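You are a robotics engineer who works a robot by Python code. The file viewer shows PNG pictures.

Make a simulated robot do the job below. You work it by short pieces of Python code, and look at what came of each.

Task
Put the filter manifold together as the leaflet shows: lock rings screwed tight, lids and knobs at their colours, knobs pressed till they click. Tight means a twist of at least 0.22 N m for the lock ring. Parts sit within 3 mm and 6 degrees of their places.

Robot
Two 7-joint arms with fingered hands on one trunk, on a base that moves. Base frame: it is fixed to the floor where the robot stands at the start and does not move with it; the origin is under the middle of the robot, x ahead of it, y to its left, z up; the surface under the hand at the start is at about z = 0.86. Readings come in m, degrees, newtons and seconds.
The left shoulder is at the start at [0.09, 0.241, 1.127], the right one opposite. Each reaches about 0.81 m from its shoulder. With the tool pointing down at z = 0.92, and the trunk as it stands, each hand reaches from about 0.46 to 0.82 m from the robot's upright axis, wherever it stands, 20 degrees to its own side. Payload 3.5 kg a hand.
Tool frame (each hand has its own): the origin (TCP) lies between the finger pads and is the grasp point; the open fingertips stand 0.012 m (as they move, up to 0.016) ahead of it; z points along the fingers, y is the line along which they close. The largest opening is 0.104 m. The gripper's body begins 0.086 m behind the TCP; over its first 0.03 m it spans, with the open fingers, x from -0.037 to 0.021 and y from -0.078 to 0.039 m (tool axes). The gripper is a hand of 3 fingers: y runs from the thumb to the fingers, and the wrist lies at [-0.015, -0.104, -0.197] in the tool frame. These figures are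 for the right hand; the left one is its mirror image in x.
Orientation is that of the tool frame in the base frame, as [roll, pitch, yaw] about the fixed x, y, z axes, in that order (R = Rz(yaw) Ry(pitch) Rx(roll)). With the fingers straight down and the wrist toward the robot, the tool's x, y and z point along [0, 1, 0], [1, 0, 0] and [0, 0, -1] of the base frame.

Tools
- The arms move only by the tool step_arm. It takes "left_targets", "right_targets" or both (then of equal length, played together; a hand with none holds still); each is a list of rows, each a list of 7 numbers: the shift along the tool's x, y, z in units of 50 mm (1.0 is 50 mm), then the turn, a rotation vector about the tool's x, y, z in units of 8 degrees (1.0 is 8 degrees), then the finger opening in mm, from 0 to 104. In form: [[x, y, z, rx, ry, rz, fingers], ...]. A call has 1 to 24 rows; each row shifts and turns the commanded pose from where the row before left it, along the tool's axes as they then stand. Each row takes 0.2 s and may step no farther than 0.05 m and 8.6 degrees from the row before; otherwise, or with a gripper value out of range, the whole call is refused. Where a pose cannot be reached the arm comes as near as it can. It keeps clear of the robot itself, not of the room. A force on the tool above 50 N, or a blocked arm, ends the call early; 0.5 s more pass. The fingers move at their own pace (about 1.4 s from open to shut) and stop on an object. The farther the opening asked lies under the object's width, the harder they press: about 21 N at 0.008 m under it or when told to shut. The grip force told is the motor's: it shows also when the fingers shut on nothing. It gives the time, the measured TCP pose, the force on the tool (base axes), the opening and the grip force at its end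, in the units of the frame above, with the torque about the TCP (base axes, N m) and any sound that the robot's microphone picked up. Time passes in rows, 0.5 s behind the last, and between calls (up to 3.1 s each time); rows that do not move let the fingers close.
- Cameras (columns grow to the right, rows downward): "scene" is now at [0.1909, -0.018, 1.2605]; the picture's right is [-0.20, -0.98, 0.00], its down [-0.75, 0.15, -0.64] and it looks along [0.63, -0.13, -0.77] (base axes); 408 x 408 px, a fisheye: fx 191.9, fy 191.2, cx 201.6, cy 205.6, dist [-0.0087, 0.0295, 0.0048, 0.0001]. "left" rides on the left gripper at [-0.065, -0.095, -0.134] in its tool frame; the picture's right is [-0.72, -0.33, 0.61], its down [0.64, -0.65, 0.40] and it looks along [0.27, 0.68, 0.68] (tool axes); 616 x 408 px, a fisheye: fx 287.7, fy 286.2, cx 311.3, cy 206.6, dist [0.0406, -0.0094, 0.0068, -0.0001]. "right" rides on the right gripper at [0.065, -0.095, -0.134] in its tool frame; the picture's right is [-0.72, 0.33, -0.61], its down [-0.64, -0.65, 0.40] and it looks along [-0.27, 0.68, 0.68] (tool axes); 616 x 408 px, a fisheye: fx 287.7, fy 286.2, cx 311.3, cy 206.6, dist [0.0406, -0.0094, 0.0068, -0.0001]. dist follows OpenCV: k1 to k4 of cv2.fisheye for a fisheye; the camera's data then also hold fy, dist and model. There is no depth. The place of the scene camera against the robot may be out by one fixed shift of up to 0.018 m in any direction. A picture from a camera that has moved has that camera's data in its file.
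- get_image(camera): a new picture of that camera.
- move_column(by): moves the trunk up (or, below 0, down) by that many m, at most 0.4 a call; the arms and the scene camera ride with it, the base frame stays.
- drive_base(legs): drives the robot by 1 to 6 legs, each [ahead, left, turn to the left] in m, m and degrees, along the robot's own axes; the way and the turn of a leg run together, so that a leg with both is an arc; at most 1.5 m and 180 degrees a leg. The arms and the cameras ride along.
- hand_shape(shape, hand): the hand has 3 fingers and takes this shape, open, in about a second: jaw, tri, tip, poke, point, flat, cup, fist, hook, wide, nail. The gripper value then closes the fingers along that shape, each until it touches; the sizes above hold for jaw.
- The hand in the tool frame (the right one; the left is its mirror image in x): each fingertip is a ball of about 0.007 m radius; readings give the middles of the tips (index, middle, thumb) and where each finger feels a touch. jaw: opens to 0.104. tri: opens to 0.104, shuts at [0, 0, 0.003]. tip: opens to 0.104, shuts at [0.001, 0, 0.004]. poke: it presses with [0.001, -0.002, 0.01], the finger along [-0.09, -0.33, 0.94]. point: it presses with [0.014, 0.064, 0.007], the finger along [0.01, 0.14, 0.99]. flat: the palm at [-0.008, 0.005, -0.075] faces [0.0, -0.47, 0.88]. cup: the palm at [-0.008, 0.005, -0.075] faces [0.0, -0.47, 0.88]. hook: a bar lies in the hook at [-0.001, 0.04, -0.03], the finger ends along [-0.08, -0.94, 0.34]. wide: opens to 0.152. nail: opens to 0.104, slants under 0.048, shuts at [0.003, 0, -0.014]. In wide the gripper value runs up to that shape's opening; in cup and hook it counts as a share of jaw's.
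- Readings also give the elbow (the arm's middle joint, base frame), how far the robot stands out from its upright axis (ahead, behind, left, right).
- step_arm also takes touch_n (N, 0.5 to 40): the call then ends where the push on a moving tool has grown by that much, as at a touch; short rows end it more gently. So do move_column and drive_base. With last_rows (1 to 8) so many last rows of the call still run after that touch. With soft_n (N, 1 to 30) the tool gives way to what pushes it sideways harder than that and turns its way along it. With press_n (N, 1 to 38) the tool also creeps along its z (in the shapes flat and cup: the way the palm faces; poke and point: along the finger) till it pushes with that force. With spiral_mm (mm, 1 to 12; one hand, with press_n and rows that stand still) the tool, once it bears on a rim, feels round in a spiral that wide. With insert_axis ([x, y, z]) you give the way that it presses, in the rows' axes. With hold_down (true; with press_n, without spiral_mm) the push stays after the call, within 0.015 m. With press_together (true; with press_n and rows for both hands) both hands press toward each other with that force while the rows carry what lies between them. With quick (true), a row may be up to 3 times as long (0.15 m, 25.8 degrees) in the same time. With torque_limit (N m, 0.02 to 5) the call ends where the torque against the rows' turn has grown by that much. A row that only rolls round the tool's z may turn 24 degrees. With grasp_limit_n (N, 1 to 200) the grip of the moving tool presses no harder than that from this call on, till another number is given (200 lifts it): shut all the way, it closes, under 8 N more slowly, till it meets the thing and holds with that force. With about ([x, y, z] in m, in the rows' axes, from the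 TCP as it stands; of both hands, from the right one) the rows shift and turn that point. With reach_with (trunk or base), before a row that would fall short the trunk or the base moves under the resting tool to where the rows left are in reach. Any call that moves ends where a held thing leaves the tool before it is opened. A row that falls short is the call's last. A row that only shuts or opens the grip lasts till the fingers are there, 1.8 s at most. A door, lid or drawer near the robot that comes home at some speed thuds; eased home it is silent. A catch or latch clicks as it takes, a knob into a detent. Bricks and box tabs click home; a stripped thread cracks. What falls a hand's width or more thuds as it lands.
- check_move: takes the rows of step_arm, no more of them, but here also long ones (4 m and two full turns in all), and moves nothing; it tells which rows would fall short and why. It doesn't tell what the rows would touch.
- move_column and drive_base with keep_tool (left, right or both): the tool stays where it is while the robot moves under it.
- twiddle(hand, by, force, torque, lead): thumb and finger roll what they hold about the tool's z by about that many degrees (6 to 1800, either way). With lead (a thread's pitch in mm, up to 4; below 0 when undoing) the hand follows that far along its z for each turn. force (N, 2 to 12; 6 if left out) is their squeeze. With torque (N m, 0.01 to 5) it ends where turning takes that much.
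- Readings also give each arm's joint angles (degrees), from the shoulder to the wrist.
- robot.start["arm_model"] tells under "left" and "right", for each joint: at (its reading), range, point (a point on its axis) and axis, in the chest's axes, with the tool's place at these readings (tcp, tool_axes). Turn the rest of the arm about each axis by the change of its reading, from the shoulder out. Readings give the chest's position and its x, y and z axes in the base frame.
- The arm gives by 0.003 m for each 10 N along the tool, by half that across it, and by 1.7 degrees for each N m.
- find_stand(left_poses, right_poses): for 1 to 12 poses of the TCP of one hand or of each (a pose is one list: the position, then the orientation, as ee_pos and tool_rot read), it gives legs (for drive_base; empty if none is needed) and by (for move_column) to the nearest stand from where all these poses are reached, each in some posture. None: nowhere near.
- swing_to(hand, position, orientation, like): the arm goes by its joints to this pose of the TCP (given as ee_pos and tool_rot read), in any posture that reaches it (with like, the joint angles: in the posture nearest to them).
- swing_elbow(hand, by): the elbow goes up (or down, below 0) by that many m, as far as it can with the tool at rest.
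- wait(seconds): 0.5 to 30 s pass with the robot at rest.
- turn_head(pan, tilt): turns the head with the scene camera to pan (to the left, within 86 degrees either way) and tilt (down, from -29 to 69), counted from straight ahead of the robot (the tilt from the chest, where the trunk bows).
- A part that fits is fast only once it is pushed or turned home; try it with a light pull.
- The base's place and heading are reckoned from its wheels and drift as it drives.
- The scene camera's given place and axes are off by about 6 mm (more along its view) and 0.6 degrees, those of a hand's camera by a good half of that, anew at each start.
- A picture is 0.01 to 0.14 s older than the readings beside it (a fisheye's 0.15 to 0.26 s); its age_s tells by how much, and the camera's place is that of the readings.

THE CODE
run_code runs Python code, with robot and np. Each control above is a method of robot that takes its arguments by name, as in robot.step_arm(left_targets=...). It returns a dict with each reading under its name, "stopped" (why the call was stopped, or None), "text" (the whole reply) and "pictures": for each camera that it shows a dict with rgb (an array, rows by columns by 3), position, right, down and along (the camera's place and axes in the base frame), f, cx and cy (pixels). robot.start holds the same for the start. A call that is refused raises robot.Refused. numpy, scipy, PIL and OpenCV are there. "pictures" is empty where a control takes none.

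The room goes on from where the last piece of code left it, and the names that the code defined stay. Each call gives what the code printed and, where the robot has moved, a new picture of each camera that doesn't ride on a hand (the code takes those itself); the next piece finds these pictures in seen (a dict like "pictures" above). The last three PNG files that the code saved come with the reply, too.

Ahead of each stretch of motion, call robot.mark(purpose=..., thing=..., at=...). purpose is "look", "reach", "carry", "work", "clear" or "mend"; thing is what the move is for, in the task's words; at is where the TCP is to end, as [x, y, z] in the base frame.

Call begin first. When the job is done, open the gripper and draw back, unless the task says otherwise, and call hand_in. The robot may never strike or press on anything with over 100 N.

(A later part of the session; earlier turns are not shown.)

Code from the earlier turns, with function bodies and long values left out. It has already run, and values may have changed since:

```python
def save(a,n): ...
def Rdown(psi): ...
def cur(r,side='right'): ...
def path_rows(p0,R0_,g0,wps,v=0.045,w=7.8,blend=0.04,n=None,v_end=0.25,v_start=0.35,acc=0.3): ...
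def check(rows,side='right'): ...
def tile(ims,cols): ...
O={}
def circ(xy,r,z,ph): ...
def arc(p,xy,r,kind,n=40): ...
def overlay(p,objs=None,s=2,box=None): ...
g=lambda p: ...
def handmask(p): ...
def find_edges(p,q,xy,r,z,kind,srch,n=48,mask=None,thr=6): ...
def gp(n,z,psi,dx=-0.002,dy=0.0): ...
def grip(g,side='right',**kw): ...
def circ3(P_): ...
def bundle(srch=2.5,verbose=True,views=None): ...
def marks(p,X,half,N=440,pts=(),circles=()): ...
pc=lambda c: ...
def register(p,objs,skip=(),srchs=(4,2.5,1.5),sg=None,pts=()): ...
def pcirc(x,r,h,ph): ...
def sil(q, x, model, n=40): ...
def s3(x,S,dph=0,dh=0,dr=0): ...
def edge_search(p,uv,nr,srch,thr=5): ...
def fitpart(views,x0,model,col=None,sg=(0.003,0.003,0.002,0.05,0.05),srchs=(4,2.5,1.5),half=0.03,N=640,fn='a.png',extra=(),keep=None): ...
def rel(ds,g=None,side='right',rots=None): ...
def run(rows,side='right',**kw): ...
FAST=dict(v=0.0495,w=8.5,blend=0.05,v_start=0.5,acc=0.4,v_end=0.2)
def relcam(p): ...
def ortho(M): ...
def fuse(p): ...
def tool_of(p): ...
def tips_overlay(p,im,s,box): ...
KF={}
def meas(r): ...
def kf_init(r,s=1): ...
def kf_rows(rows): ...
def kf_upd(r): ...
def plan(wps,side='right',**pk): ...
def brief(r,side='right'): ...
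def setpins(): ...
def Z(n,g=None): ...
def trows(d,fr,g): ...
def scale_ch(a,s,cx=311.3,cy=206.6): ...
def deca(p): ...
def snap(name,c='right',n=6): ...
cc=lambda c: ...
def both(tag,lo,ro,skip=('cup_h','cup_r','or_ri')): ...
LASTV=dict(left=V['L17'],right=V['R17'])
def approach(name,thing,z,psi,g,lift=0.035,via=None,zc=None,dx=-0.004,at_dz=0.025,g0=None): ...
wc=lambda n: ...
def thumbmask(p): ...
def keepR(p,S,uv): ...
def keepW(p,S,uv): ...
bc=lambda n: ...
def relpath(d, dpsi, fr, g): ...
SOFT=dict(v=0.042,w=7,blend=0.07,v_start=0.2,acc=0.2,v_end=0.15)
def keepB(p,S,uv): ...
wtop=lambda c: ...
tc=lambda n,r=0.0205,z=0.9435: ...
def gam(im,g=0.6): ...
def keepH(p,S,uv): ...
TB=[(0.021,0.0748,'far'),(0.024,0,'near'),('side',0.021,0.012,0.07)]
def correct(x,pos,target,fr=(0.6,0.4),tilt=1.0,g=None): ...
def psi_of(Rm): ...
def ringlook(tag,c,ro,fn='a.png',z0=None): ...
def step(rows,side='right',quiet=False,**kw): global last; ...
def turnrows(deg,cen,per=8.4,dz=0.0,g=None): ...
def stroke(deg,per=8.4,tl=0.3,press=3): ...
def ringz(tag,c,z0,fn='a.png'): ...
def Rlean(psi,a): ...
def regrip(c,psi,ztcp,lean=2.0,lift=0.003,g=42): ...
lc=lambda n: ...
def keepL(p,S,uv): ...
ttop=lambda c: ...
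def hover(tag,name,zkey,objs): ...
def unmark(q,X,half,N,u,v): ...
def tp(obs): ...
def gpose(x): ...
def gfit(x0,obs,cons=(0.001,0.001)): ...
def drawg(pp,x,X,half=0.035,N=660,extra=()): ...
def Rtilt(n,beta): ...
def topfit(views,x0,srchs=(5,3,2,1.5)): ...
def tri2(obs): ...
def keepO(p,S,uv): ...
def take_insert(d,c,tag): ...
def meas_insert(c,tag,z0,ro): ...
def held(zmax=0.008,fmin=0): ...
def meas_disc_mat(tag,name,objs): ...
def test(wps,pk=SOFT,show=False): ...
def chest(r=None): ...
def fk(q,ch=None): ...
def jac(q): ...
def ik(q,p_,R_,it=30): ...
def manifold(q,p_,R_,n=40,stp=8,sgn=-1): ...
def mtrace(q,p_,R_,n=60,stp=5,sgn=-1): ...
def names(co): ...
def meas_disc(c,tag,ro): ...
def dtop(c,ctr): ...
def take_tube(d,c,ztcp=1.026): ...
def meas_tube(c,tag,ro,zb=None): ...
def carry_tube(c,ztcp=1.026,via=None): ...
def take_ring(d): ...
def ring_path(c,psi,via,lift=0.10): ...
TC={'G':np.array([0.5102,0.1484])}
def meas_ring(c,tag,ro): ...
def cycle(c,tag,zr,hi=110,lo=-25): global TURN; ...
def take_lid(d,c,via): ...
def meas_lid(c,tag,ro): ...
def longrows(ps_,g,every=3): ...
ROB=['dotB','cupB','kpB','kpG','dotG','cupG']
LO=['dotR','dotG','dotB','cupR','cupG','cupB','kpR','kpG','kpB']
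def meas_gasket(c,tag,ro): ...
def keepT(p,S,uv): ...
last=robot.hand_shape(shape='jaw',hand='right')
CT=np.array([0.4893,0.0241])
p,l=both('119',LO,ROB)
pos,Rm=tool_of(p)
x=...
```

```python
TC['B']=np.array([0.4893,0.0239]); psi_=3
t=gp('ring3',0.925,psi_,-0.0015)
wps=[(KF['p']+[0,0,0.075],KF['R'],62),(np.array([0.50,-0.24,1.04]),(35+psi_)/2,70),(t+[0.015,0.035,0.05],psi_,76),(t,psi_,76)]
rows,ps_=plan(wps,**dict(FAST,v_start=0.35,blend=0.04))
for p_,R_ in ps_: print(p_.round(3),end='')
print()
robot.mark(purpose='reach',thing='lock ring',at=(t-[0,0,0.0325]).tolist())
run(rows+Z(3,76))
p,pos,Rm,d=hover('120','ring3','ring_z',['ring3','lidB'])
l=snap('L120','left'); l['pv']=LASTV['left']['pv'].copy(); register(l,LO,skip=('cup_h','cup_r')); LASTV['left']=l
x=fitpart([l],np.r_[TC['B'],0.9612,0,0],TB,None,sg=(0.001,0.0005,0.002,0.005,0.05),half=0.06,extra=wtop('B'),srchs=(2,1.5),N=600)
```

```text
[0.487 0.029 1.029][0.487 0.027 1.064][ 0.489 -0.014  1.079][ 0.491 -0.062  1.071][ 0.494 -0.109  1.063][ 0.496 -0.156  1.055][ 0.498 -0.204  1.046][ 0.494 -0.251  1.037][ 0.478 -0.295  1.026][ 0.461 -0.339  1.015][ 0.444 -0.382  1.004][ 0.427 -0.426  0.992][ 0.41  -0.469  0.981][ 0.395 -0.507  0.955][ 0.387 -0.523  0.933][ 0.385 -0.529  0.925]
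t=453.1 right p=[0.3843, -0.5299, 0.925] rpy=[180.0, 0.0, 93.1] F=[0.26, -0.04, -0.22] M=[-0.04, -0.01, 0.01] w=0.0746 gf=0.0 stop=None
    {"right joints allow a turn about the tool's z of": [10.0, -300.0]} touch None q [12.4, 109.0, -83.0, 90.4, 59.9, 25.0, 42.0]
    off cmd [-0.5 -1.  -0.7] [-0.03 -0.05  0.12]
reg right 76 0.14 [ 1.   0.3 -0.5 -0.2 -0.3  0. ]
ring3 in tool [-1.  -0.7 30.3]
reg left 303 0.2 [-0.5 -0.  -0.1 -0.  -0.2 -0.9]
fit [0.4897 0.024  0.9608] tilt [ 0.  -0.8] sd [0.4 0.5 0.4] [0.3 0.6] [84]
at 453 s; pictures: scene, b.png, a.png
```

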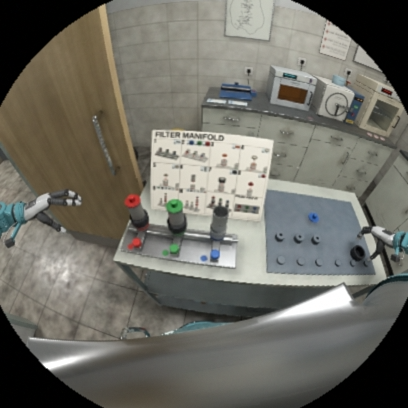

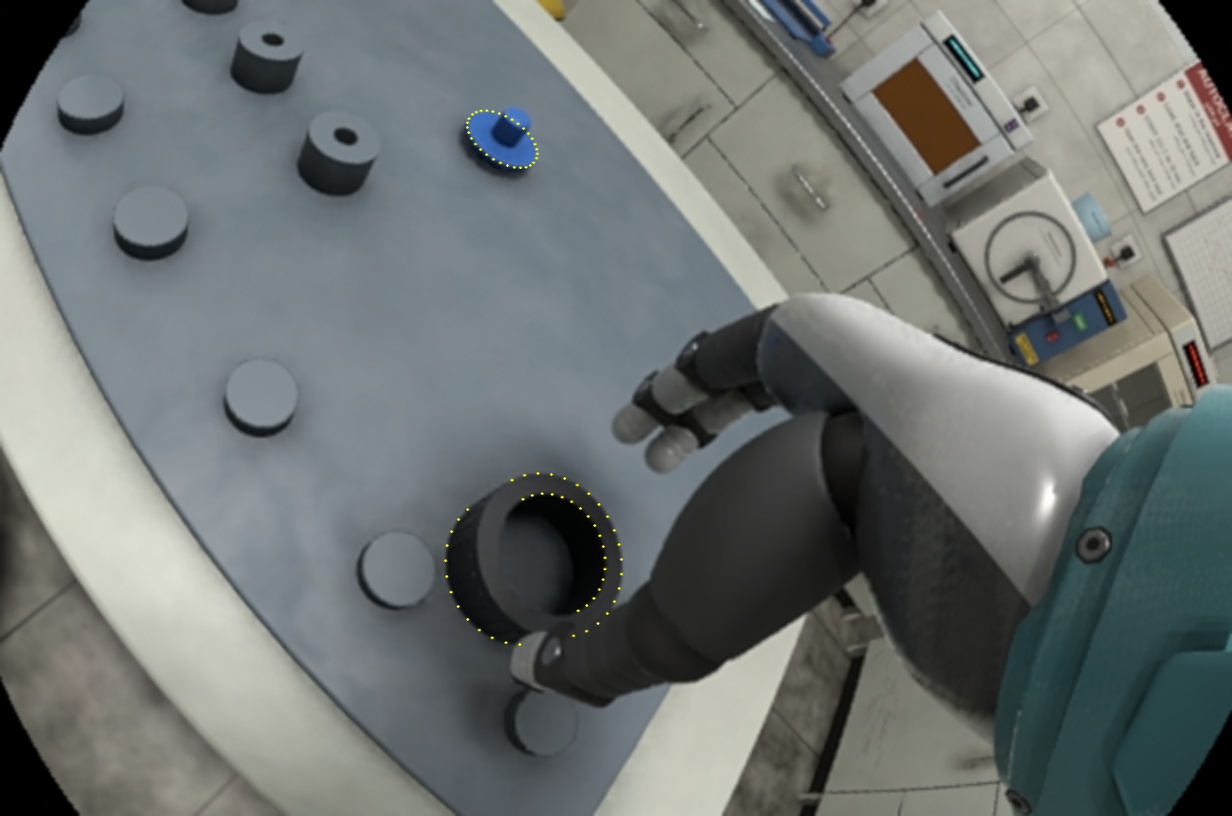

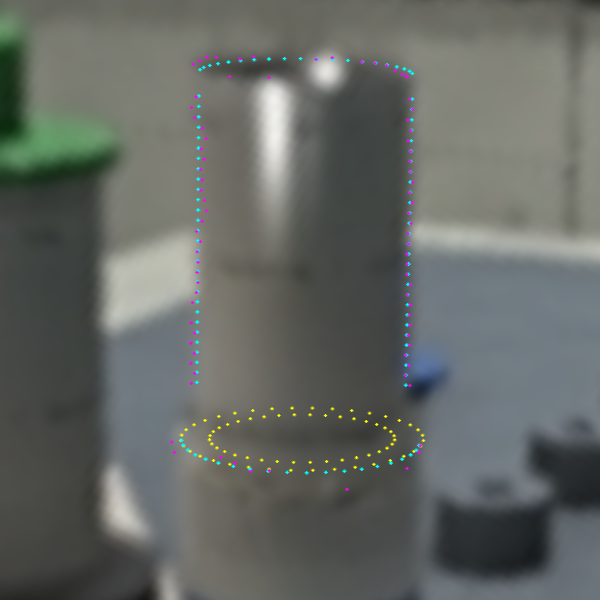

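```python
print(take_ring(d))
for psi_ in (105,120,130):
    rows,ps_,tgt=ring_path('B',psi_,[(np.array([0.51,-0.26,1.05]),(3+psi_)*0.42,42)])
    print(psi_,len(rows),check(rows)[:200])
    for lo in (-20,-10):
        print('   turn',lo,robot.check_move(right_targets=longrows(ps_,42,3)+[[0,0,2,0,0,0,42]]+[[0,0,0,0,0,(psi_-lo)/8/7,42]]*7+[[0,0,0,0,0,-(psi_-lo)/8/7,42]]*7)['text'].split('\n')[0][:250])
for p_,R_ in ps_: print(p_.round(3),end='')
```

```text
t=455.4 right p=[0.3847, -0.5296, 0.893] rpy=[179.9, 0.1, 93.2] F=[-0.2, 0.3, 0.2] M=[-0.02, -0.03, 0.01] w=0.0506 gf=18.4 stop=None
    {"right joints allow a turn about the tool's z of": [10.0, -300.0]} touch [[0.0054, 0.0282, 0.0035], [-0.0087, 0.0279, 0.0034], [0.0006, -0.0296, 0.0024]] q [13.7, 103.6, -84.7, 86.5, 62.1, 24.7, 38.5]
    off cmd [ 0.5 -0.6 -0.5] [-0.09 -0.07  0.18]
True
105 19 every row is in reach
   turn -20 right hand would fall short: row 8, 10, 11, 12, 13, 14, 15, 16, 17, 18, 19, 20, 21, 22 (row 8: joint 1, 2 at its end (1 is at the shoulder); short by 0.009 m and 0.0 degrees; another posture of the arm reaches the last pose; with reach_with the robot
   turn -10 right hand would fall short: row 8, 10, 11, 12, 13, 14, 15, 16, 17, 18, 19, 20, 22 (row 8: joint 1, 2 at its end (1 is at the shoulder); short by 0.009 m and 0.0 degrees; another posture of the arm reaches the last pose; with reach_with the robot loo
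120 21 every row is in reach
   turn -20 right hand would fall short: row 9, 10, 12, 13, 14, 15, 16, 17, 18, 19, 20, 21, 23 (row 9: joint 1, 2 at its end (1 is at the shoulder); short by 0.042 m and 0.0 degrees; another posture of the arm reaches the last pose; with reach_with the robot loo
   turn -10 right hand would fall short: row 9, 10, 12, 13, 14, 15, 16, 17, 18, 19, 20, 21, 22, 23 (row 9: joint 1, 2 at its end (1 is at the shoulder); short by 0.042 m and 0.0 degrees; another posture of the arm reaches the last pose; with reach_with the robot
130 22 every row is in reach
   turn -20 right hand would fall short: row 9, 10, 12, 13, 14, 15, 16, 17, 18, 19, 20, 21, 22, 23 (row 9: joint 1, 2 at its end (1 is at the shoulder); short by 0.075 m and 0.0 degrees; another posture of the arm reaches the last pose; with reach_with the robot
   turn -10 right hand would fall short: row 9, 10, 11, 12, 13, 14, 15, 16, 17, 18, 19, 20, 21, 22, 23 (row 9: joint 1, 2 at its end (1 is at the shoulder); short by 0.075 m and 0.0 degrees; another posture of the arm reaches the last pose; with reach_with the r
[ 0.384 -0.529  0.909][ 0.385 -0.528  0.939][ 0.391 -0.514  0.98 ][ 0.402 -0.491  0.998][ 0.417 -0.458  1.008][ 0.436 -0.418  1.016][ 0.455 -0.378  1.025][ 0.473 -0.338  1.033][ 0.491 -0.298  1.042][ 0.503 -0.259  1.049][ 0.507 -0.232  1.054][ 0.505 -0.205  1.058][ 0.503 -0.178  1.062][ 0.5   -0.151  1.066][ 0.498 -0.124  1.07 ][ 0.496 -0.097  1.074][ 0.493 -0.07   1.078][ 0.491 -0.044  1.082][ 0.49  -0.027  1.084][ 0.488 -0.003  1.083][0.488 0.017 1.077][0.488 0.023 1.074]
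at 455 s; pictures: scene
```

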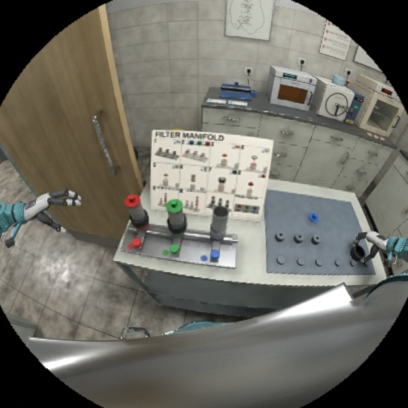

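```python
def test_ring(hi,via,lo=-15,lift=0.10):
    rows,ps_,tgt=ring_path('B',hi,via,lift)
    big=longrows(ps_,42,2)
    n=24-len(big)-1; m=n//2
    r=robot.check_move(right_targets=big+[[0,0,2,0,0,0,42]]+[[0,0,0,0,0,(hi-lo)/8/m,42]]*m+[[0,0,0,0,0,-(hi-lo)/8/m,42]]*m)['text'].split('\n')[0]
    print(hi,[(v[0].round(2).tolist(),v[1]) for v in via],len(rows),len(big),check(rows)[:30],'|',r[:150])
for hi in (110,):
  for via in ([(np.array([0.51,-0.26,1.05]),5,42)],
            [(np.array([0.51,-0.26,1.05]),5,42),(np.array([0.50,-0.08,1.08]),35,42)],
            [(np.array([0.57,-0.30,1.05]),10,42)],
            [(np.array([0.57,-0.30,1.05]),45,42)],
            [(np.array([0.55,-0.42,1.03]),5,42),(np.array([0.535,-0.2,1.06]),48,42)],
            [(np.array([0.53,-0.30,1.05]),-5,42),(np.array([0.52,-0.13,1.08]),15,42)],
            [(np.array([0.52,-0.28,1.00]),10,42),(np.array([0.51,-0.12,1.06]),40,42)]):
    test_ring(hi,via)
```

```text
110 [([0.51, -0.26, 1.05], 5)] 24 13 every row is in reach | every row is in reach
110 [([0.51, -0.26, 1.05], 5), ([0.5, -0.08, 1.08], 35)] 24 13 every row is in reach | every row is in reach
110 [([0.57, -0.3, 1.05], 10)] 24 13 every row is in reach | right hand would fall short: row 14, 15, 16, 17, 18, 19, 20, 21, 22, 23, 24 (row 14: joint 1, 2 at its end (1 is at the shoulder); short by 0.018 m an
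110 [([0.57, -0.3, 1.05], 45)] 20 11 every row is in reach | right hand would fall short: row 12, 13, 14, 15, 16, 17, 18, 19, 20, 21, 22, 23, 24 (row 12: joint 1, 2 at its end (1 is at the shoulder); short by 0.
110 [([0.55, -0.42, 1.03], 5), ([0.54, -0.2, 1.06], 48)] 22 12 every row is in reach | right hand would fall short: row 13, 14, 15, 16, 17, 18, 19, 20, 21, 22, 23 (row 13: joint 1, 2 at its end (1 is at the shoulder); short by 0.021 m an
110 [([0.53, -0.3, 1.05], -5), ([0.52, -0.13, 1.08], 15)] 26 14 every row is in reach | every row is in reach
110 [([0.52, -0.28, 1.0], 10), ([0.51, -0.12, 1.06], 40)] 23 12 every row is in reach | every row is in reach
at 455 s; pictures: scene
```

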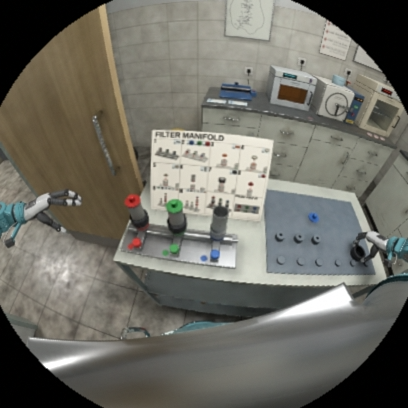

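```python
rows,ps_,tgt=ring_path('B',110,[(np.array([0.51,-0.26,1.04]),5,42),(np.array([0.50,-0.09,1.078]),35,42)])
print(len(rows))
robot.mark(purpose='carry',thing='lock ring over the blue tube',at=(tgt-[0,0,0.098]).tolist())
run(rows); step(Z(2,42)); O['ring3']['gone']=True
print(robot.check_move(right_targets=[[0,0,2,0,0,0,42]]+[[0,0,0,0,0,130/8/7,42]]*7+[[0,0,0,0,0,-140/8/7,42]]*7)['text'].split('\n')[0][:250])
ROB2=['cupB','kpB','dotB','kpG','dotG','kpR']
p,l,pos,Rm,x=meas_ring('B','121',ROB2)
save(overlay(p,ROB2),'b.png')
```

```text
24
t=460.6 right p=[0.4878, 0.0253, 1.0745] rpy=[-179.9, 0.1, -160.2] F=[-0.3, -0.4, 0.1] M=[0.01, 0.03, 0.02] w=0.0492 gf=17.3 stop=None
    {"right joints allow a turn about the tool's z of": [180.0, -150.0]} touch [[0.0039, 0.0283, 0.0036], [-0.0096, 0.0281, 0.0042], [0.0006, -0.03, 0.0031]] q [66.1, 41.5, -57.4, 104.6, 98.5, -80.4, -43.6]
    off cmd [0.6 1.4 0.1] [ 0.   -0.12 -0.2 ]
t=461.1 right p=[0.4878, 0.0253, 1.0746] rpy=[180.0, 0.2, -160.2] F=[0.03, 0.01, -0.07] M=[-0.01, 0.03, -0.02] w=0.0489 gf=18.2 stop=None
    {"right joints allow a turn about the tool's z of": [180.0, -150.0]} touch [[0.0037, 0.0279, 0.0046], [-0.0101, 0.0281, 0.0046], [-0.0004, -0.0294, 0.0029]] q [66.1, 41.6, -57.3, 104.7, 98.5, -80.3, -43.6]
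    off cmd [0.6 1.1 0.5] [ 0.14 -0.2  -0.22]
every row is in reach
reg left 305 0.2 [-0.4  0.1 -0.1  0.3 -0.4 -1.2]
reg right 139 0.26 [ 0.   0.1 -0.1 -0.   0.5  1.1]
fit [0.4907 0.0253 1.0743] tilt [0.7 0.6] sd [0.2 0.2 0.2] [0.6 0.5] [34, 57]
off tube [1.4 1.4] in tool [-2.4 -1.   0.1] tips [1.5 1.6]
at 461 s; pictures: scene, a.png, b.png
```

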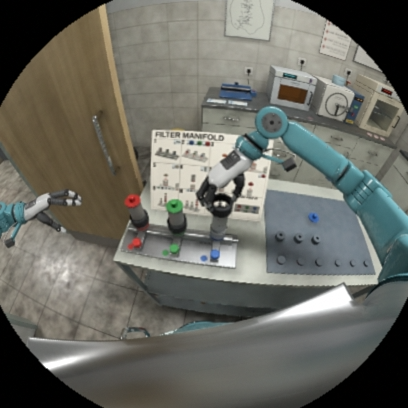

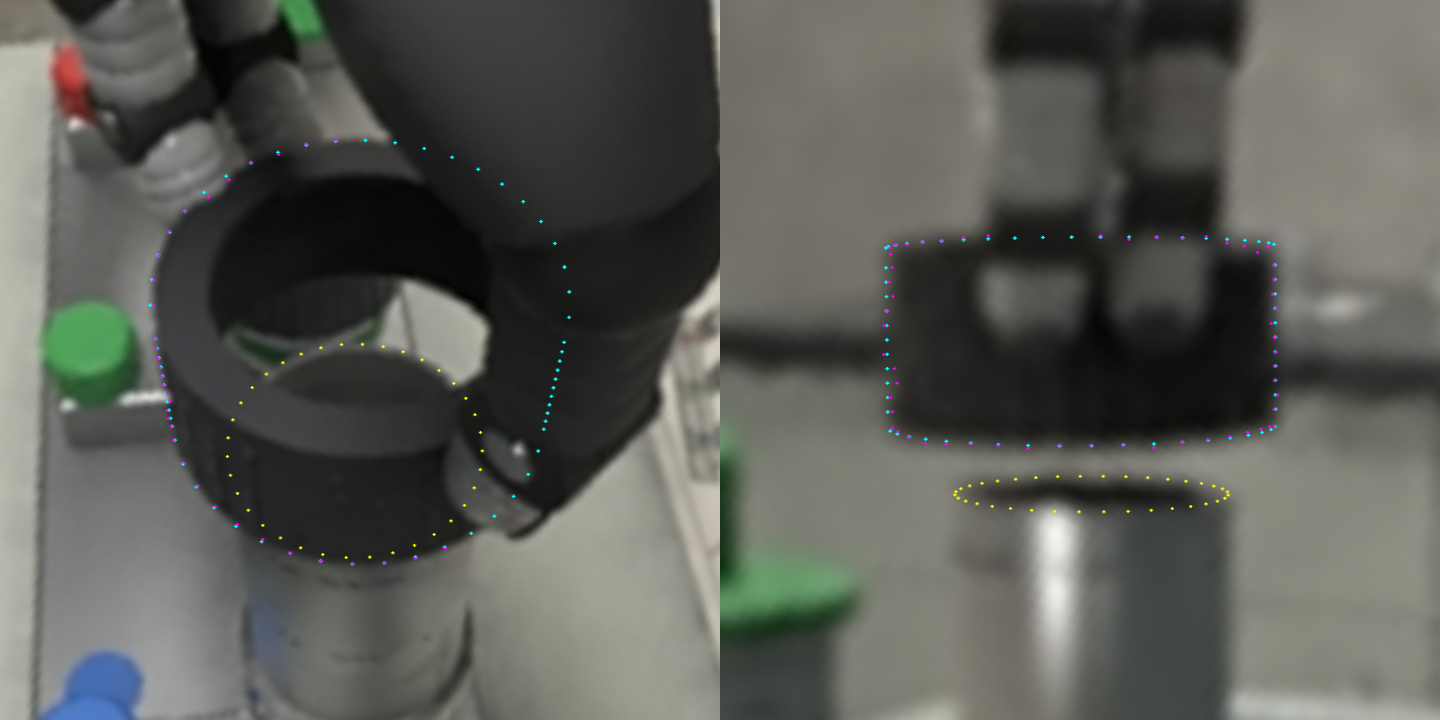

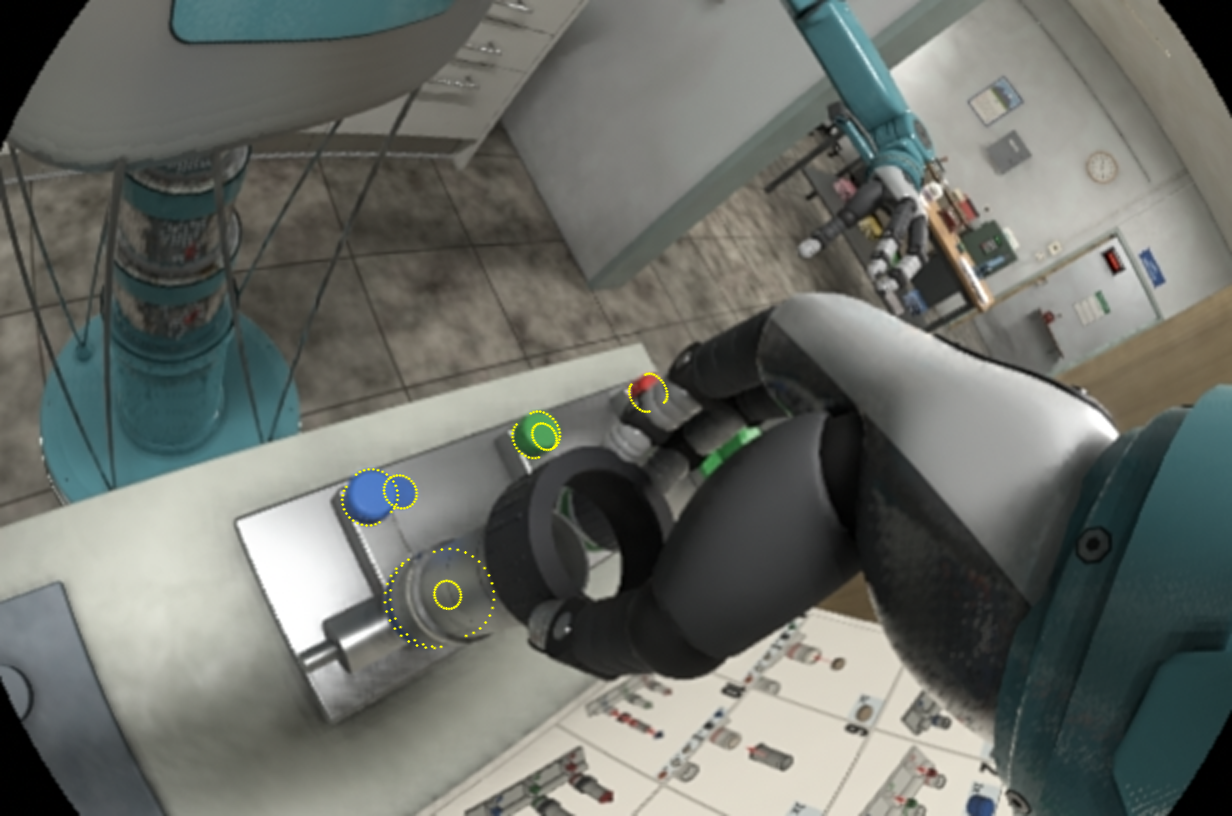

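```python
step(correct(x,pos,np.r_[TC['B'],1.0435],fr=(0.35,0.4,0.25),tilt=0.4)+Z(3,42))
p,l,pos,Rm,x=meas_ring('B','122',ROB2)
```

```text
t=462.6 right p=[0.4854, 0.0237, 1.0456] rpy=[-179.7, 0.2, -160.3] F=[0.12, 0.16, -0.61] M=[0.02, 0.02, -0.01] w=0.0489 gf=18.3 stop=None
    {"right joints allow a turn about the tool's z of": [180.0, -150.0]} touch [[0.004, 0.0288, 0.0039], [-0.0095, 0.0279, 0.004], [-0.0003, -0.0286, 0.0027]] q [62.6, 41.9, -58.6, 104.8, 95.8, -77.9, -45.5]
    off cmd [-1.   1.2  1.2] [ 0.08  0.   -0.22]
reg left 303 0.2 [-0.4 -0.1 -0.1  0.3 -0.4 -1. ]
reg right 140 0.25 [ 0.  -0.4 -0.4 -1.1  0.3  0.8]
fit [0.4875 0.0244 1.0435] tilt [-0.2 -0.5] sd [0.2 0.3 0.3] [0.7 0.6] [34, 60]
off tube [-1.8  0.5] in tool [-2.3 -0.5  0.6] tips [-1.5  0.3]
at 463 s; pictures: scene, a.png
```

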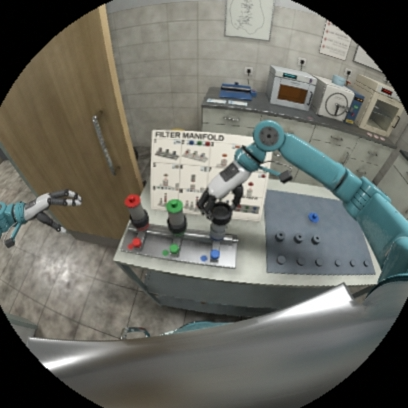

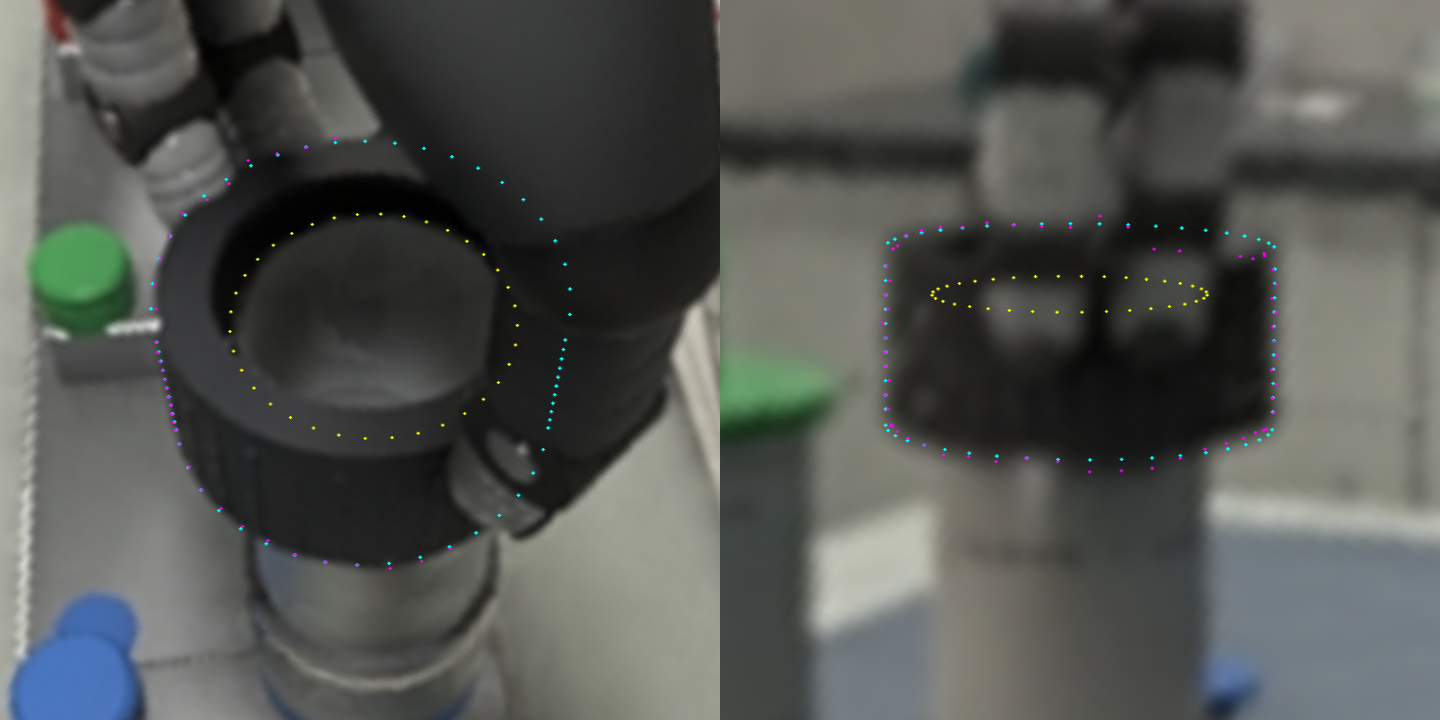

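```python
ds=[[0.0017,-0.0004,0],[0,0,-0.003],[0,0,-0.005]]+[[0,0,-0.012]]*3+[[0,0.0002,-0.009],[0,0,-0.006],[0,0,-0.004],[0,0,-0.003],[0,0,-0.003]]
step(rel(ds,42)+Z(2,42),touch_n=3)
p,l,pos,Rm,x=meas_ring('B','123',ROB2); print(pos.round(4), KF['p'].round(4))
```

```text
t=466.1 right p=[0.4875, 0.0233, 0.9874] rpy=[-179.7, 0.2, -160.3] F=[-0.3, 0.6, -0.1] M=[0.07, -0.01, 0.0] w=0.049 gf=17.6 stop=stopped in row 9 (right hand): the force on the tool changed by as much as was asked; the commanded pose now lies on the row's line, as far along as the tool got
    {"right joints allow a turn about the tool's z of": [120.0, -150.0]} touch [[0.004, 0.0284, 0.0039], [-0.009, 0.0281, 0.0033], [-0.0004, -0.0301, 0.0025]] q [57.7, 41.5, -61.9, 101.1, 92.5, -72.6, -51.3]
reg left 302 0.21 [-0.4 -0.3 -0.1  0.2 -0.3 -0.9]
reg right 109 0.23 [-0.7 -0.6 -0.4 -0.1  1.   1.7]
fit [0.4897 0.0236 0.9866] tilt [-1.4  0. ] sd [0.2 0.3 0.3] [0.9 0.6] [29, 57]
off tube [ 0.4 -0.3] in tool [-2.3 -0.8 -0.1] tips [ 0.7 -0.2]
[0.4873 0.0236 0.9865] [0.4873 0.0235 0.9867]
at 466 s; pictures: scene, a.png
```

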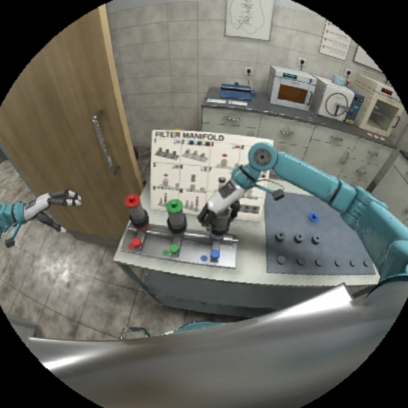

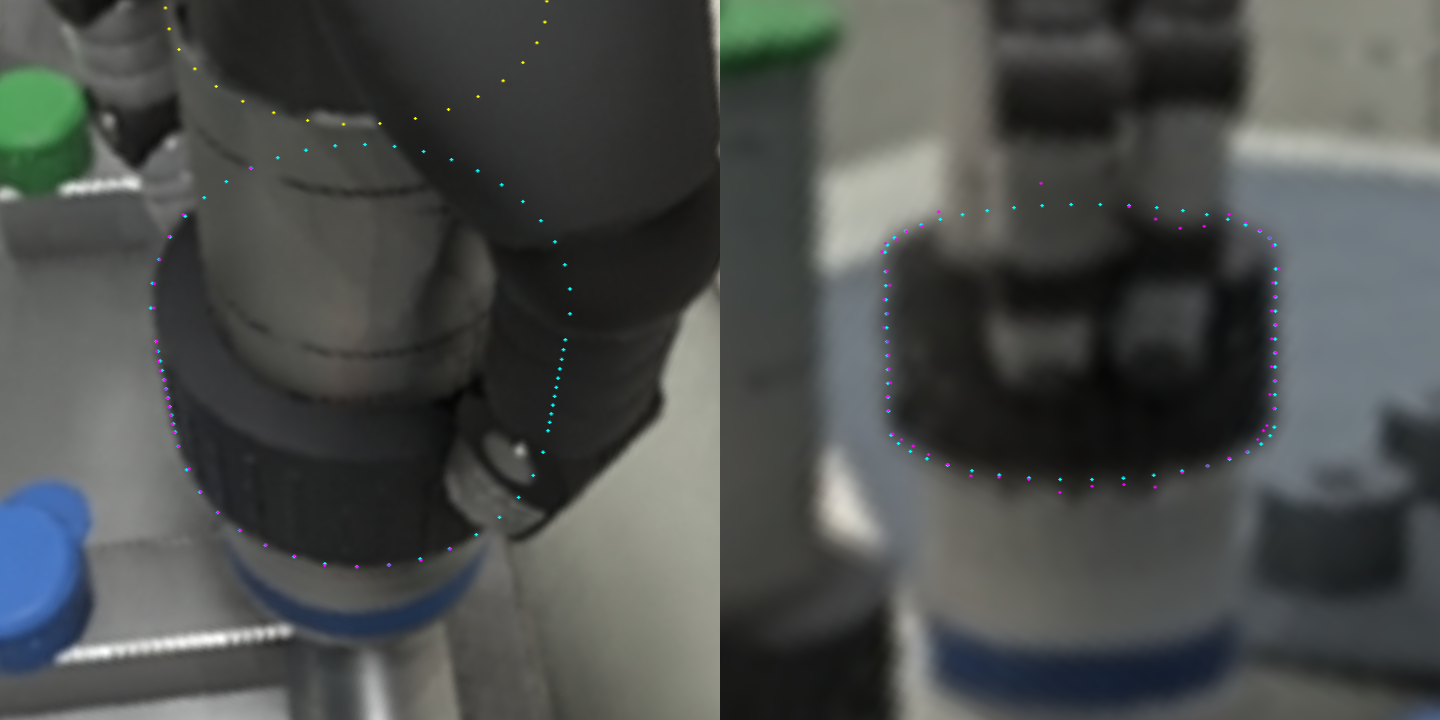

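```python
ds=[[-0.0003,0.0008,0],[0,0,-0.002],[0,0,-0.003],[0,0,-0.003],[0,0,-0.002],[0,0,-0.002]]
rots=[np.radians([0.6,0,0])]+[np.zeros(3)]*5
step(rel(ds,42,rots=rots)+Z(2,42),touch_n=3)
p,l,pos,Rm,x=meas_ring('B','124',ROB2); print(pos.round(4), KF['p'].round(4))
```

```text
t=467.9 right p=[0.4872, 0.0244, 0.9774] rpy=[179.8, 0.4, -160.2] F=[-0.2, 0.1, 0.8] M=[0.06, 0.01, 0.01] w=0.0492 gf=17.9 stop=stopped in row 7 (right hand): the force on the tool changed by as much as was asked; the commanded pose now lies on the row's line, as far along as the tool got
    {"right joints allow a turn about the tool's z of": [120.0, -150.0]} touch [[0.0052, 0.0277, 0.0035], [-0.0091, 0.0284, 0.004], [0.0, -0.0303, 0.0019]] q [56.5, 41.3, -62.0, 100.4, 92.0, -71.5, -52.5]
reg left 303 0.2 [-0.4 -0.1 -0.2  0.4 -0.4 -1. ]
reg right 109 0.21 [-0.6  0.1 -0.1  0.7  0.9  0.9]
fit [0.4889 0.0252 0.9769] tilt [-0.  -0.5] sd [0.2 0.3 0.3] [1.  0.6] [28, 58]
off tube [-0.4  1.3] in tool [-2.1 -0.7 -0.1] tips [-1.8  0.6]
[0.4866 0.0251 0.9768] [0.4872 0.0246 0.977 ]
at 468 s; pictures: scene, a.png
```

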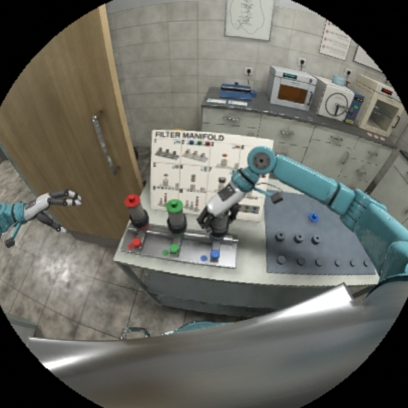

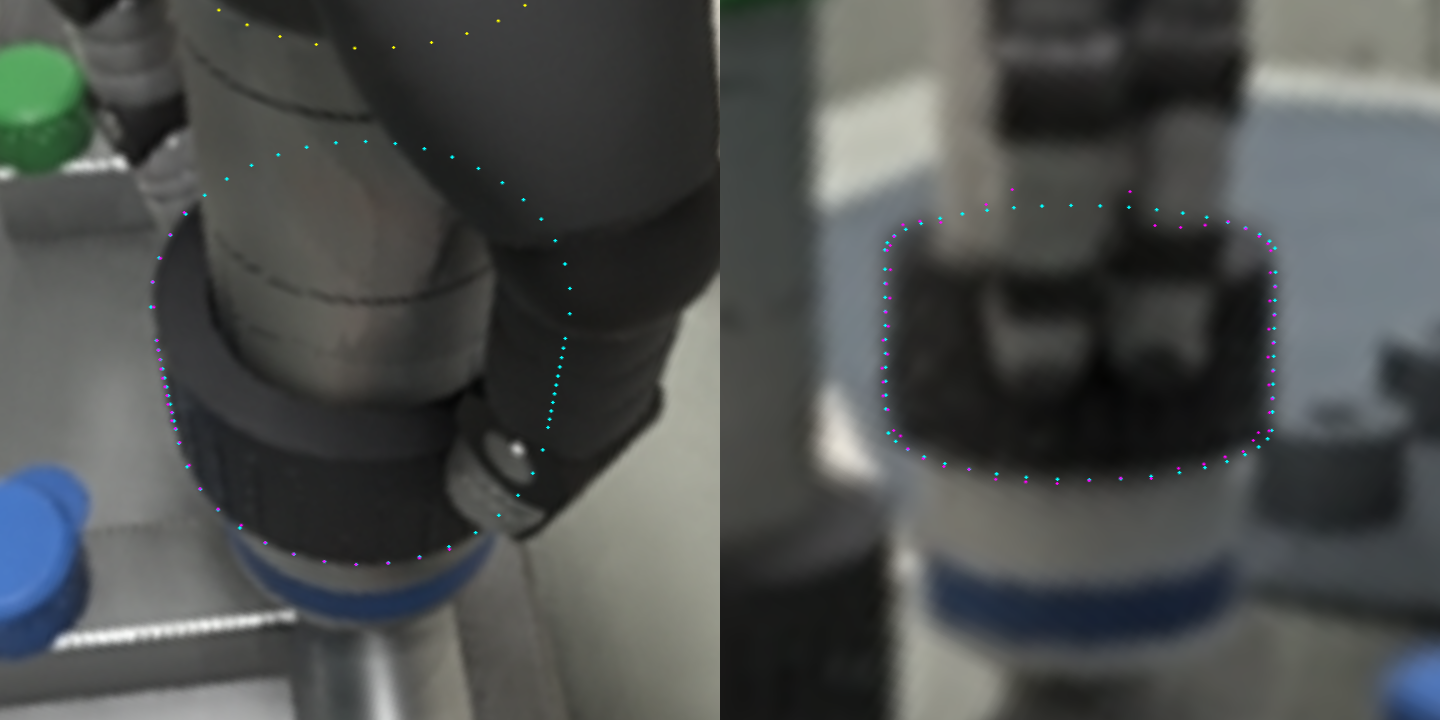

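```python
robot.mark(purpose='work',thing='blue station lock ring',at=KF['p'].tolist())
TURN=0
rows=turnrows(125,(-0.0019,-0.0007),8.4); c_=check(rows); assert 'every row' in c_,c_
ps0=psi_of(KF['R']); step(rows,press_n=3,torque_limit=0.3); ps1=psi_of(cur(last)[1]); TURN+=ps0-ps1
zr=ringz('125','B',0.976); print('turned',TURN,'ring top',zr, last['right_elbow'])
for hi in (120,125,130):
    back=hi-psi_of(KF['R']); n=int(np.ceil(back/23.5))
    print(hi,robot.check_move(right_targets=[[0,0,0,0,0,-back/n/8,68]]*n+[[0,0,0,0,0,(hi+15)/17/8,42]]*17)['text'].split('\n')[0][:200])
```

```text
t=471.4 right p=[0.4902, 0.0258, 0.9763] rpy=[179.9, 0.4, 74.8] F=[1.8, 0.4, 2.7] M=[0.0, -0.09, 0.07] w=0.0493 gf=17.3 stop=None
    {"right joints allow a turn about the tool's z of": [0.0, -270.0]} touch [[0.0041, 0.0282, 0.0046], [-0.0088, 0.0283, 0.004], [-0.0005, -0.0304, 0.0034]] q [38.8, 21.7, -57.6, 121.8, 4.7, -116.4, 80.0]
reg left 305 0.19 [-0.5 -0.2 -0.1  0.  -0.  -1.1]
fit [0.4892 0.0245 0.9762] tilt [-0. -0.] sd [0.2 0.2 0.3] [0.1 0.1] [36]
turned 124.99797562255188 ring top 0.9761959675907059 [0.3398, -0.2154, 1.0657]
120 every row is in reach
125 every row is in reach
130 every row is in reach
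at 471 s; pictures: scene, a.png
```

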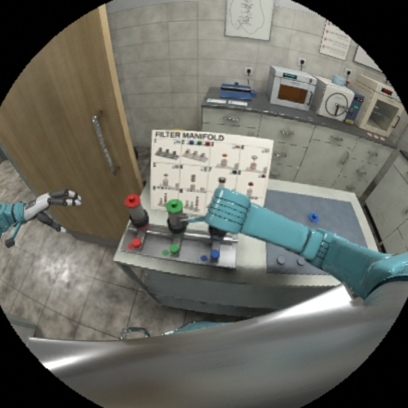

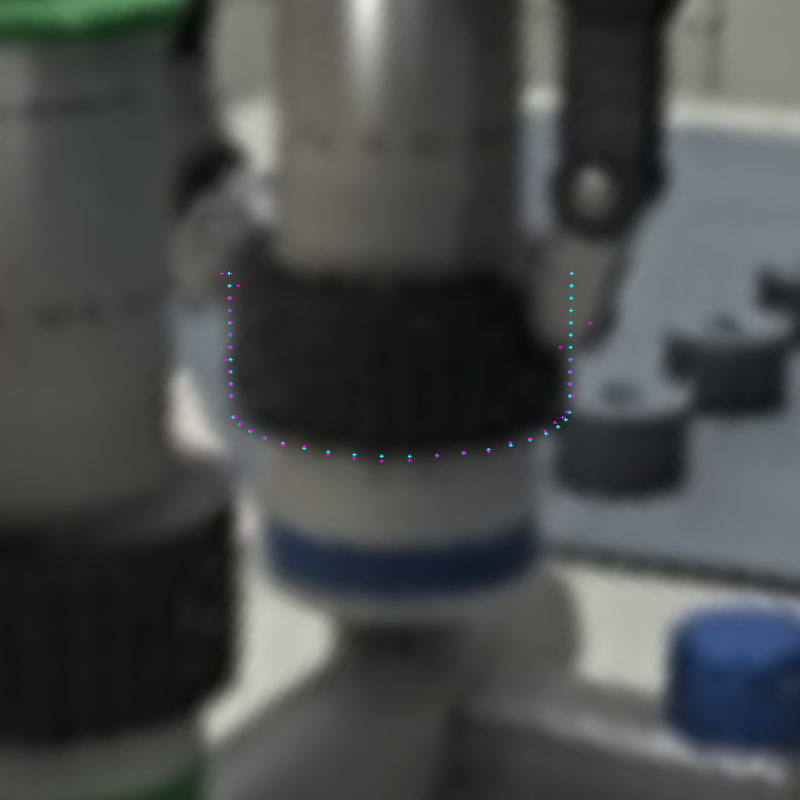

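```python
for k in range(3):
    z=cycle('B','126%d'%k,zr,hi=127,lo=-9)
    if z is None: break
    zr=z; print(last['right_elbow'])
    if last['stopped'] or np.hypot(*last['right_wrist_force'][:2])>7: break
```

```text
t=475.5 right p=[0.488, 0.0233, 0.9774] rpy=[177.9, -0.2, -143.0] F=[-0.2, -0.4, 0.1] M=[-0.01, 0.02, 0.0] w=0.0522 gf=18.3 stop=None
    {"right joints allow a turn about the tool's z of": [200.0, -120.0]} touch [[0.005, 0.0295, 0.0036], [-0.0108, 0.0281, 0.0045], [0.0003, -0.0299, 0.0033]] q [70.5, 38.8, -79.4, 90.2, 109.5, -72.4, -74.2]
    off cmd [-0.3 -1.  -0.2] [-0.03  0.19  0.04]
t=479.3 right p=[0.4895, 0.0254, 0.9761] rpy=[177.9, -0.5, 81.2] F=[-0.9, -1.5, 1.9] M=[0.0, 0.04, 0.02] w=0.0496 gf=18.0 stop=None
    {"right joints allow a turn about the tool's z of": [10.0, -270.0]} touch [[0.0034, 0.0278, 0.0037], [-0.0106, 0.0277, 0.0043], [0.0005, -0.0301, 0.0031]] q [48.8, 29.5, -70.2, 124.9, 13.5, -109.5, 88.9]
reg left 307 0.19 [-0.6  0.1 -0.1 -0.4  0.5 -1.1]
fit [0.4892 0.0245 0.9753] tilt [-0.  0.] sd [0.2 0.2 0.3] [0.1 0.1] [37]
== turned 261 ring top 0.9753
[0.3657, -0.2476, 1.1086]
t=483.5 right p=[0.489, 0.0236, 0.9773] rpy=[177.6, 0.4, -143.2] F=[-0.7, -1.9, 0.9] M=[-0.04, -0.02, 0.02] w=0.0509 gf=18.2 stop=None
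    {"right joints allow a turn about the tool's z of": [200.0, -120.0]} touch [[0.0054, 0.0291, 0.0034], [-0.0095, 0.0275, 0.0025], [-0.0003, -0.0301, 0.0027]] q [70.0, 39.2, -78.5, 90.6, 109.2, -72.3, -74.2]
t=487.3 right p=[0.4896, 0.0265, 0.9754] rpy=[177.8, -0.4, 81.3] F=[-1.1, -2.4, 2.2] M=[0.02, -0.03, 0.08] w=0.0499 gf=18.1 stop=None
    {"right joints allow a turn about the tool's z of": [10.0, -270.0]} touch [[0.0047, 0.0287, 0.0045], [-0.0114, 0.0278, 0.0042], [-0.0014, -0.0286, 0.0024]] q [48.7, 29.3, -69.9, 125.0, 13.4, -109.9, 88.6]
reg left 306 0.19 [-0.5 -0.2 -0.2  0.7  0.4 -1.2]
fit [0.4892 0.0245 0.974 ] tilt [-0.  0.] sd [0.2 0.2 0.4] [0.1 0.1] [39]
== turned 397 ring top 0.974
[0.3661, -0.2459, 1.1064]
t=491.6 right p=[0.4888, 0.0243, 0.9756] rpy=[177.8, 0.2, -143.1] F=[-0.5, -2.1, -0.2] M=[-0.03, -0.06, 0.02] w=0.0515 gf=17.8 stop=None
    {"right joints allow a turn about the tool's z of": [200.0, -120.0]} touch [[0.0047, 0.0282, 0.0037], [-0.0096, 0.0275, 0.0027], [-0.0015, -0.0304, 0.0034]] q [69.6, 38.9, -78.3, 90.4, 108.8, -72.5, -74.1]
t=495.4 right p=[0.4895, 0.0272, 0.9738] rpy=[177.9, -0.3, 81.1] F=[0.6, -2.9, 1.7] M=[0.01, 0.05, 0.06] w=0.0501 gf=18.0 stop=None
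    {"right joints allow a turn about the tool's z of": [10.0, -270.0]} touch [[0.0042, 0.0288, 0.0046], [-0.0104, 0.0272, 0.0045], [-0.0007, -0.0292, 0.0034]] q [47.9, 29.0, -69.3, 124.8, 12.8, -110.1, 88.0]
reg left 303 0.18 [-0.8 -0.4 -0.1 -0.5  0.5 -0.8]
fit [0.4893 0.0245 0.9733] tilt [ 0. -0.] sd [0.2 0.2 0.3] [0.1 0.1] [36]
== turned 532 ring top 0.9733
[0.3636, -0.244, 1.1015]
at 495 s; pictures: scene, a.png
```

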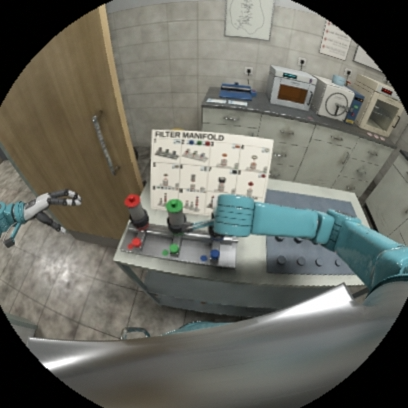

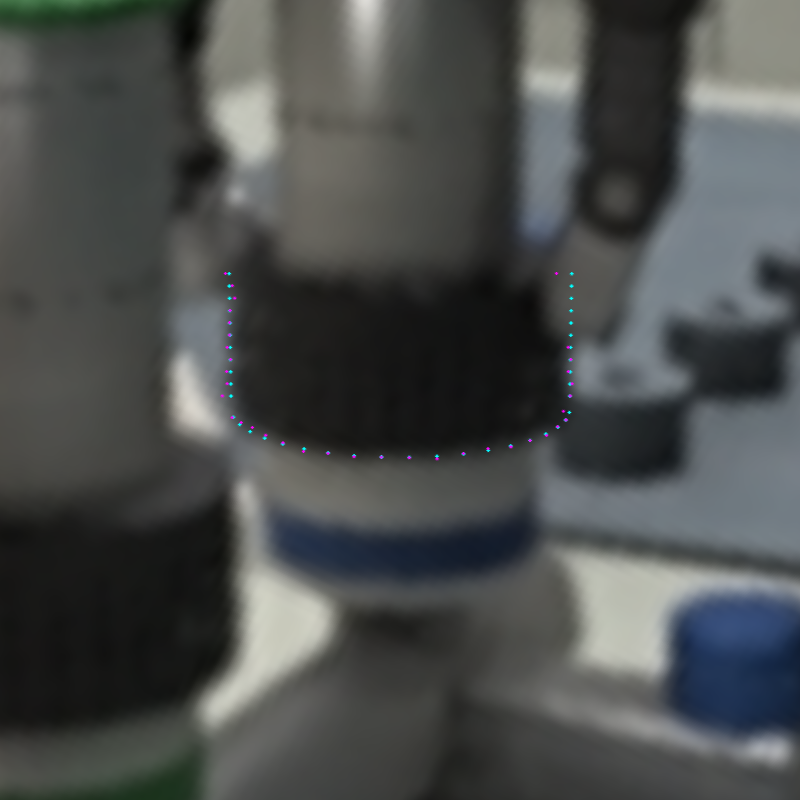

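```python
for k in range(4):
    z=cycle('B','127%d'%k,zr-0.0004,hi=130,lo=-10)
    if z is None: break
    zr=z
    if last['stopped'] or np.hypot(*last['right_wrist_force'][:2])>7 or last['right_moment'][2]>0.2: break
print(last['stopped'], last['right_moment'], last['right_elbow'])
```

```text
t=499.8 right p=[0.4874, 0.0253, 0.9736] rpy=[177.9, 0.2, -139.8] F=[-1.9, 2.0, 0.3] M=[-0.01, -0.01, 0.02] w=0.0505 gf=17.9 stop=None
    {"right joints allow a turn about the tool's z of": [210.0, -120.0]} touch [[0.0051, 0.0263, 0.0037], [-0.0108, 0.0252, 0.0039], [-0.0004, -0.0323, 0.0034]] q [69.5, 37.6, -78.1, 89.0, 108.9, -74.7, -76.9]
t=503.6 right p=[0.4903, 0.025, 0.9702] rpy=[177.9, -0.4, 80.1] F=[4.2, -2.6, 4.8] M=[-0.02, -0.03, 0.04] w=0.0489 gf=18.3 stop=None
    {"right joints allow a turn about the tool's z of": [10.0, -270.0]} touch [[0.0052, 0.0261, 0.0035], [-0.0099, 0.0259, 0.0034], [-0.0012, -0.0318, 0.0024]] q [46.8, 28.7, -68.3, 124.2, 11.7, -110.2, 87.6]
reg left 307 0.19 [-0.5 -0.2 -0.  -0.8  0.3 -1. ]
fit [0.4893 0.0245 0.972 ] tilt [-0.  0.] sd [0.2 0.2 0.3] [0.1 0.1] [40]
== turned 672 ring top 0.972
t=507.8 right p=[0.4886, 0.0243, 0.9759] rpy=[177.9, 0.3, -140.0] F=[2.4, -2.3, -1.3] M=[-0.02, -0.03, 0.02] w=0.051 gf=18.4 stop=None
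    {"right joints allow a turn about the tool's z of": [210.0, -120.0]} touch [[0.0046, 0.0297, 0.0039], [-0.009, 0.0286, 0.0035], [0.0, -0.0298, 0.0028]] q [69.0, 37.8, -77.1, 89.1, 108.5, -75.1, -76.6]
t=511.7 right p=[0.4883, 0.0255, 0.974] rpy=[178.0, -0.2, 80.1] F=[0.1, -3.6, 2.9] M=[-0.03, -0.03, 0.04] w=0.0499 gf=18.0 stop=None
    {"right joints allow a turn about the tool's z of": [60.0, -270.0]} touch [[0.0052, 0.0292, 0.0043], [-0.0103, 0.0284, 0.0038], [0.0003, -0.0287, 0.0031]] q [46.5, 28.3, -68.0, 124.5, 11.5, -111.0, 87.2]
reg left 308 0.19 [-0.7 -0.  -0.1 -0.8  0.6 -0.4]
fit [0.4892 0.0245 0.971 ] tilt [-0. -0.] sd [0.2 0.2 0.3] [0.1 0.1] [39]
== turned 812 ring top 0.971
t=515.7 right p=[0.488, 0.0221, 0.9721] rpy=[177.8, 0.3, -140.3] F=[2.2, -1.7, -0.8] M=[-0.06, -0.04, -0.01] w=0.0518 gf=17.8 stop=None
    {"right joints allow a turn about the tool's z of": [210.0, -120.0]} touch [[0.0057, 0.029, 0.0043], [-0.0097, 0.0286, 0.0027], [0.0004, -0.0296, 0.0029]] q [68.6, 37.8, -76.8, 89.0, 108.2, -75.1, -76.7]
t=519.5 right p=[0.4892, 0.0248, 0.9714] rpy=[178.1, -0.5, 99.5] F=[1.2, -3.3, 0.8] M=[-0.02, 0.02, 0.31] w=0.0493 gf=18.2 stop=stopped in row 16 (right hand): the torque grew by the amount asked; the commanded pose is now the measured one
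    {"right joints allow a turn about the tool's z of": [30.0, -250.0]} touch [[0.0064, 0.029, 0.0043], [-0.0094, 0.0275, 0.0025], [-0.0017, -0.0293, 0.0031]] q [47.4, 37.0, -68.6, 128.3, 17.2, -94.2, 74.1]
reg left 306 0.18 [-0.6  0.  -0.2 -0.2  0.6 -0.9]
fit [0.4893 0.0245 0.9699] tilt [-0. -0.] sd [0.2 0.2 0.3] [0.1 0.1] [40]
== turned 933 ring top 0.9699
stopped in row 16 (right hand): the torque grew by the amount asked; the commanded pose is now the measured one [-0.02, 0.02, 0.31] [0.3567, -0.2817, 1.1146]
at 519 s; pictures: scene, a.png
```

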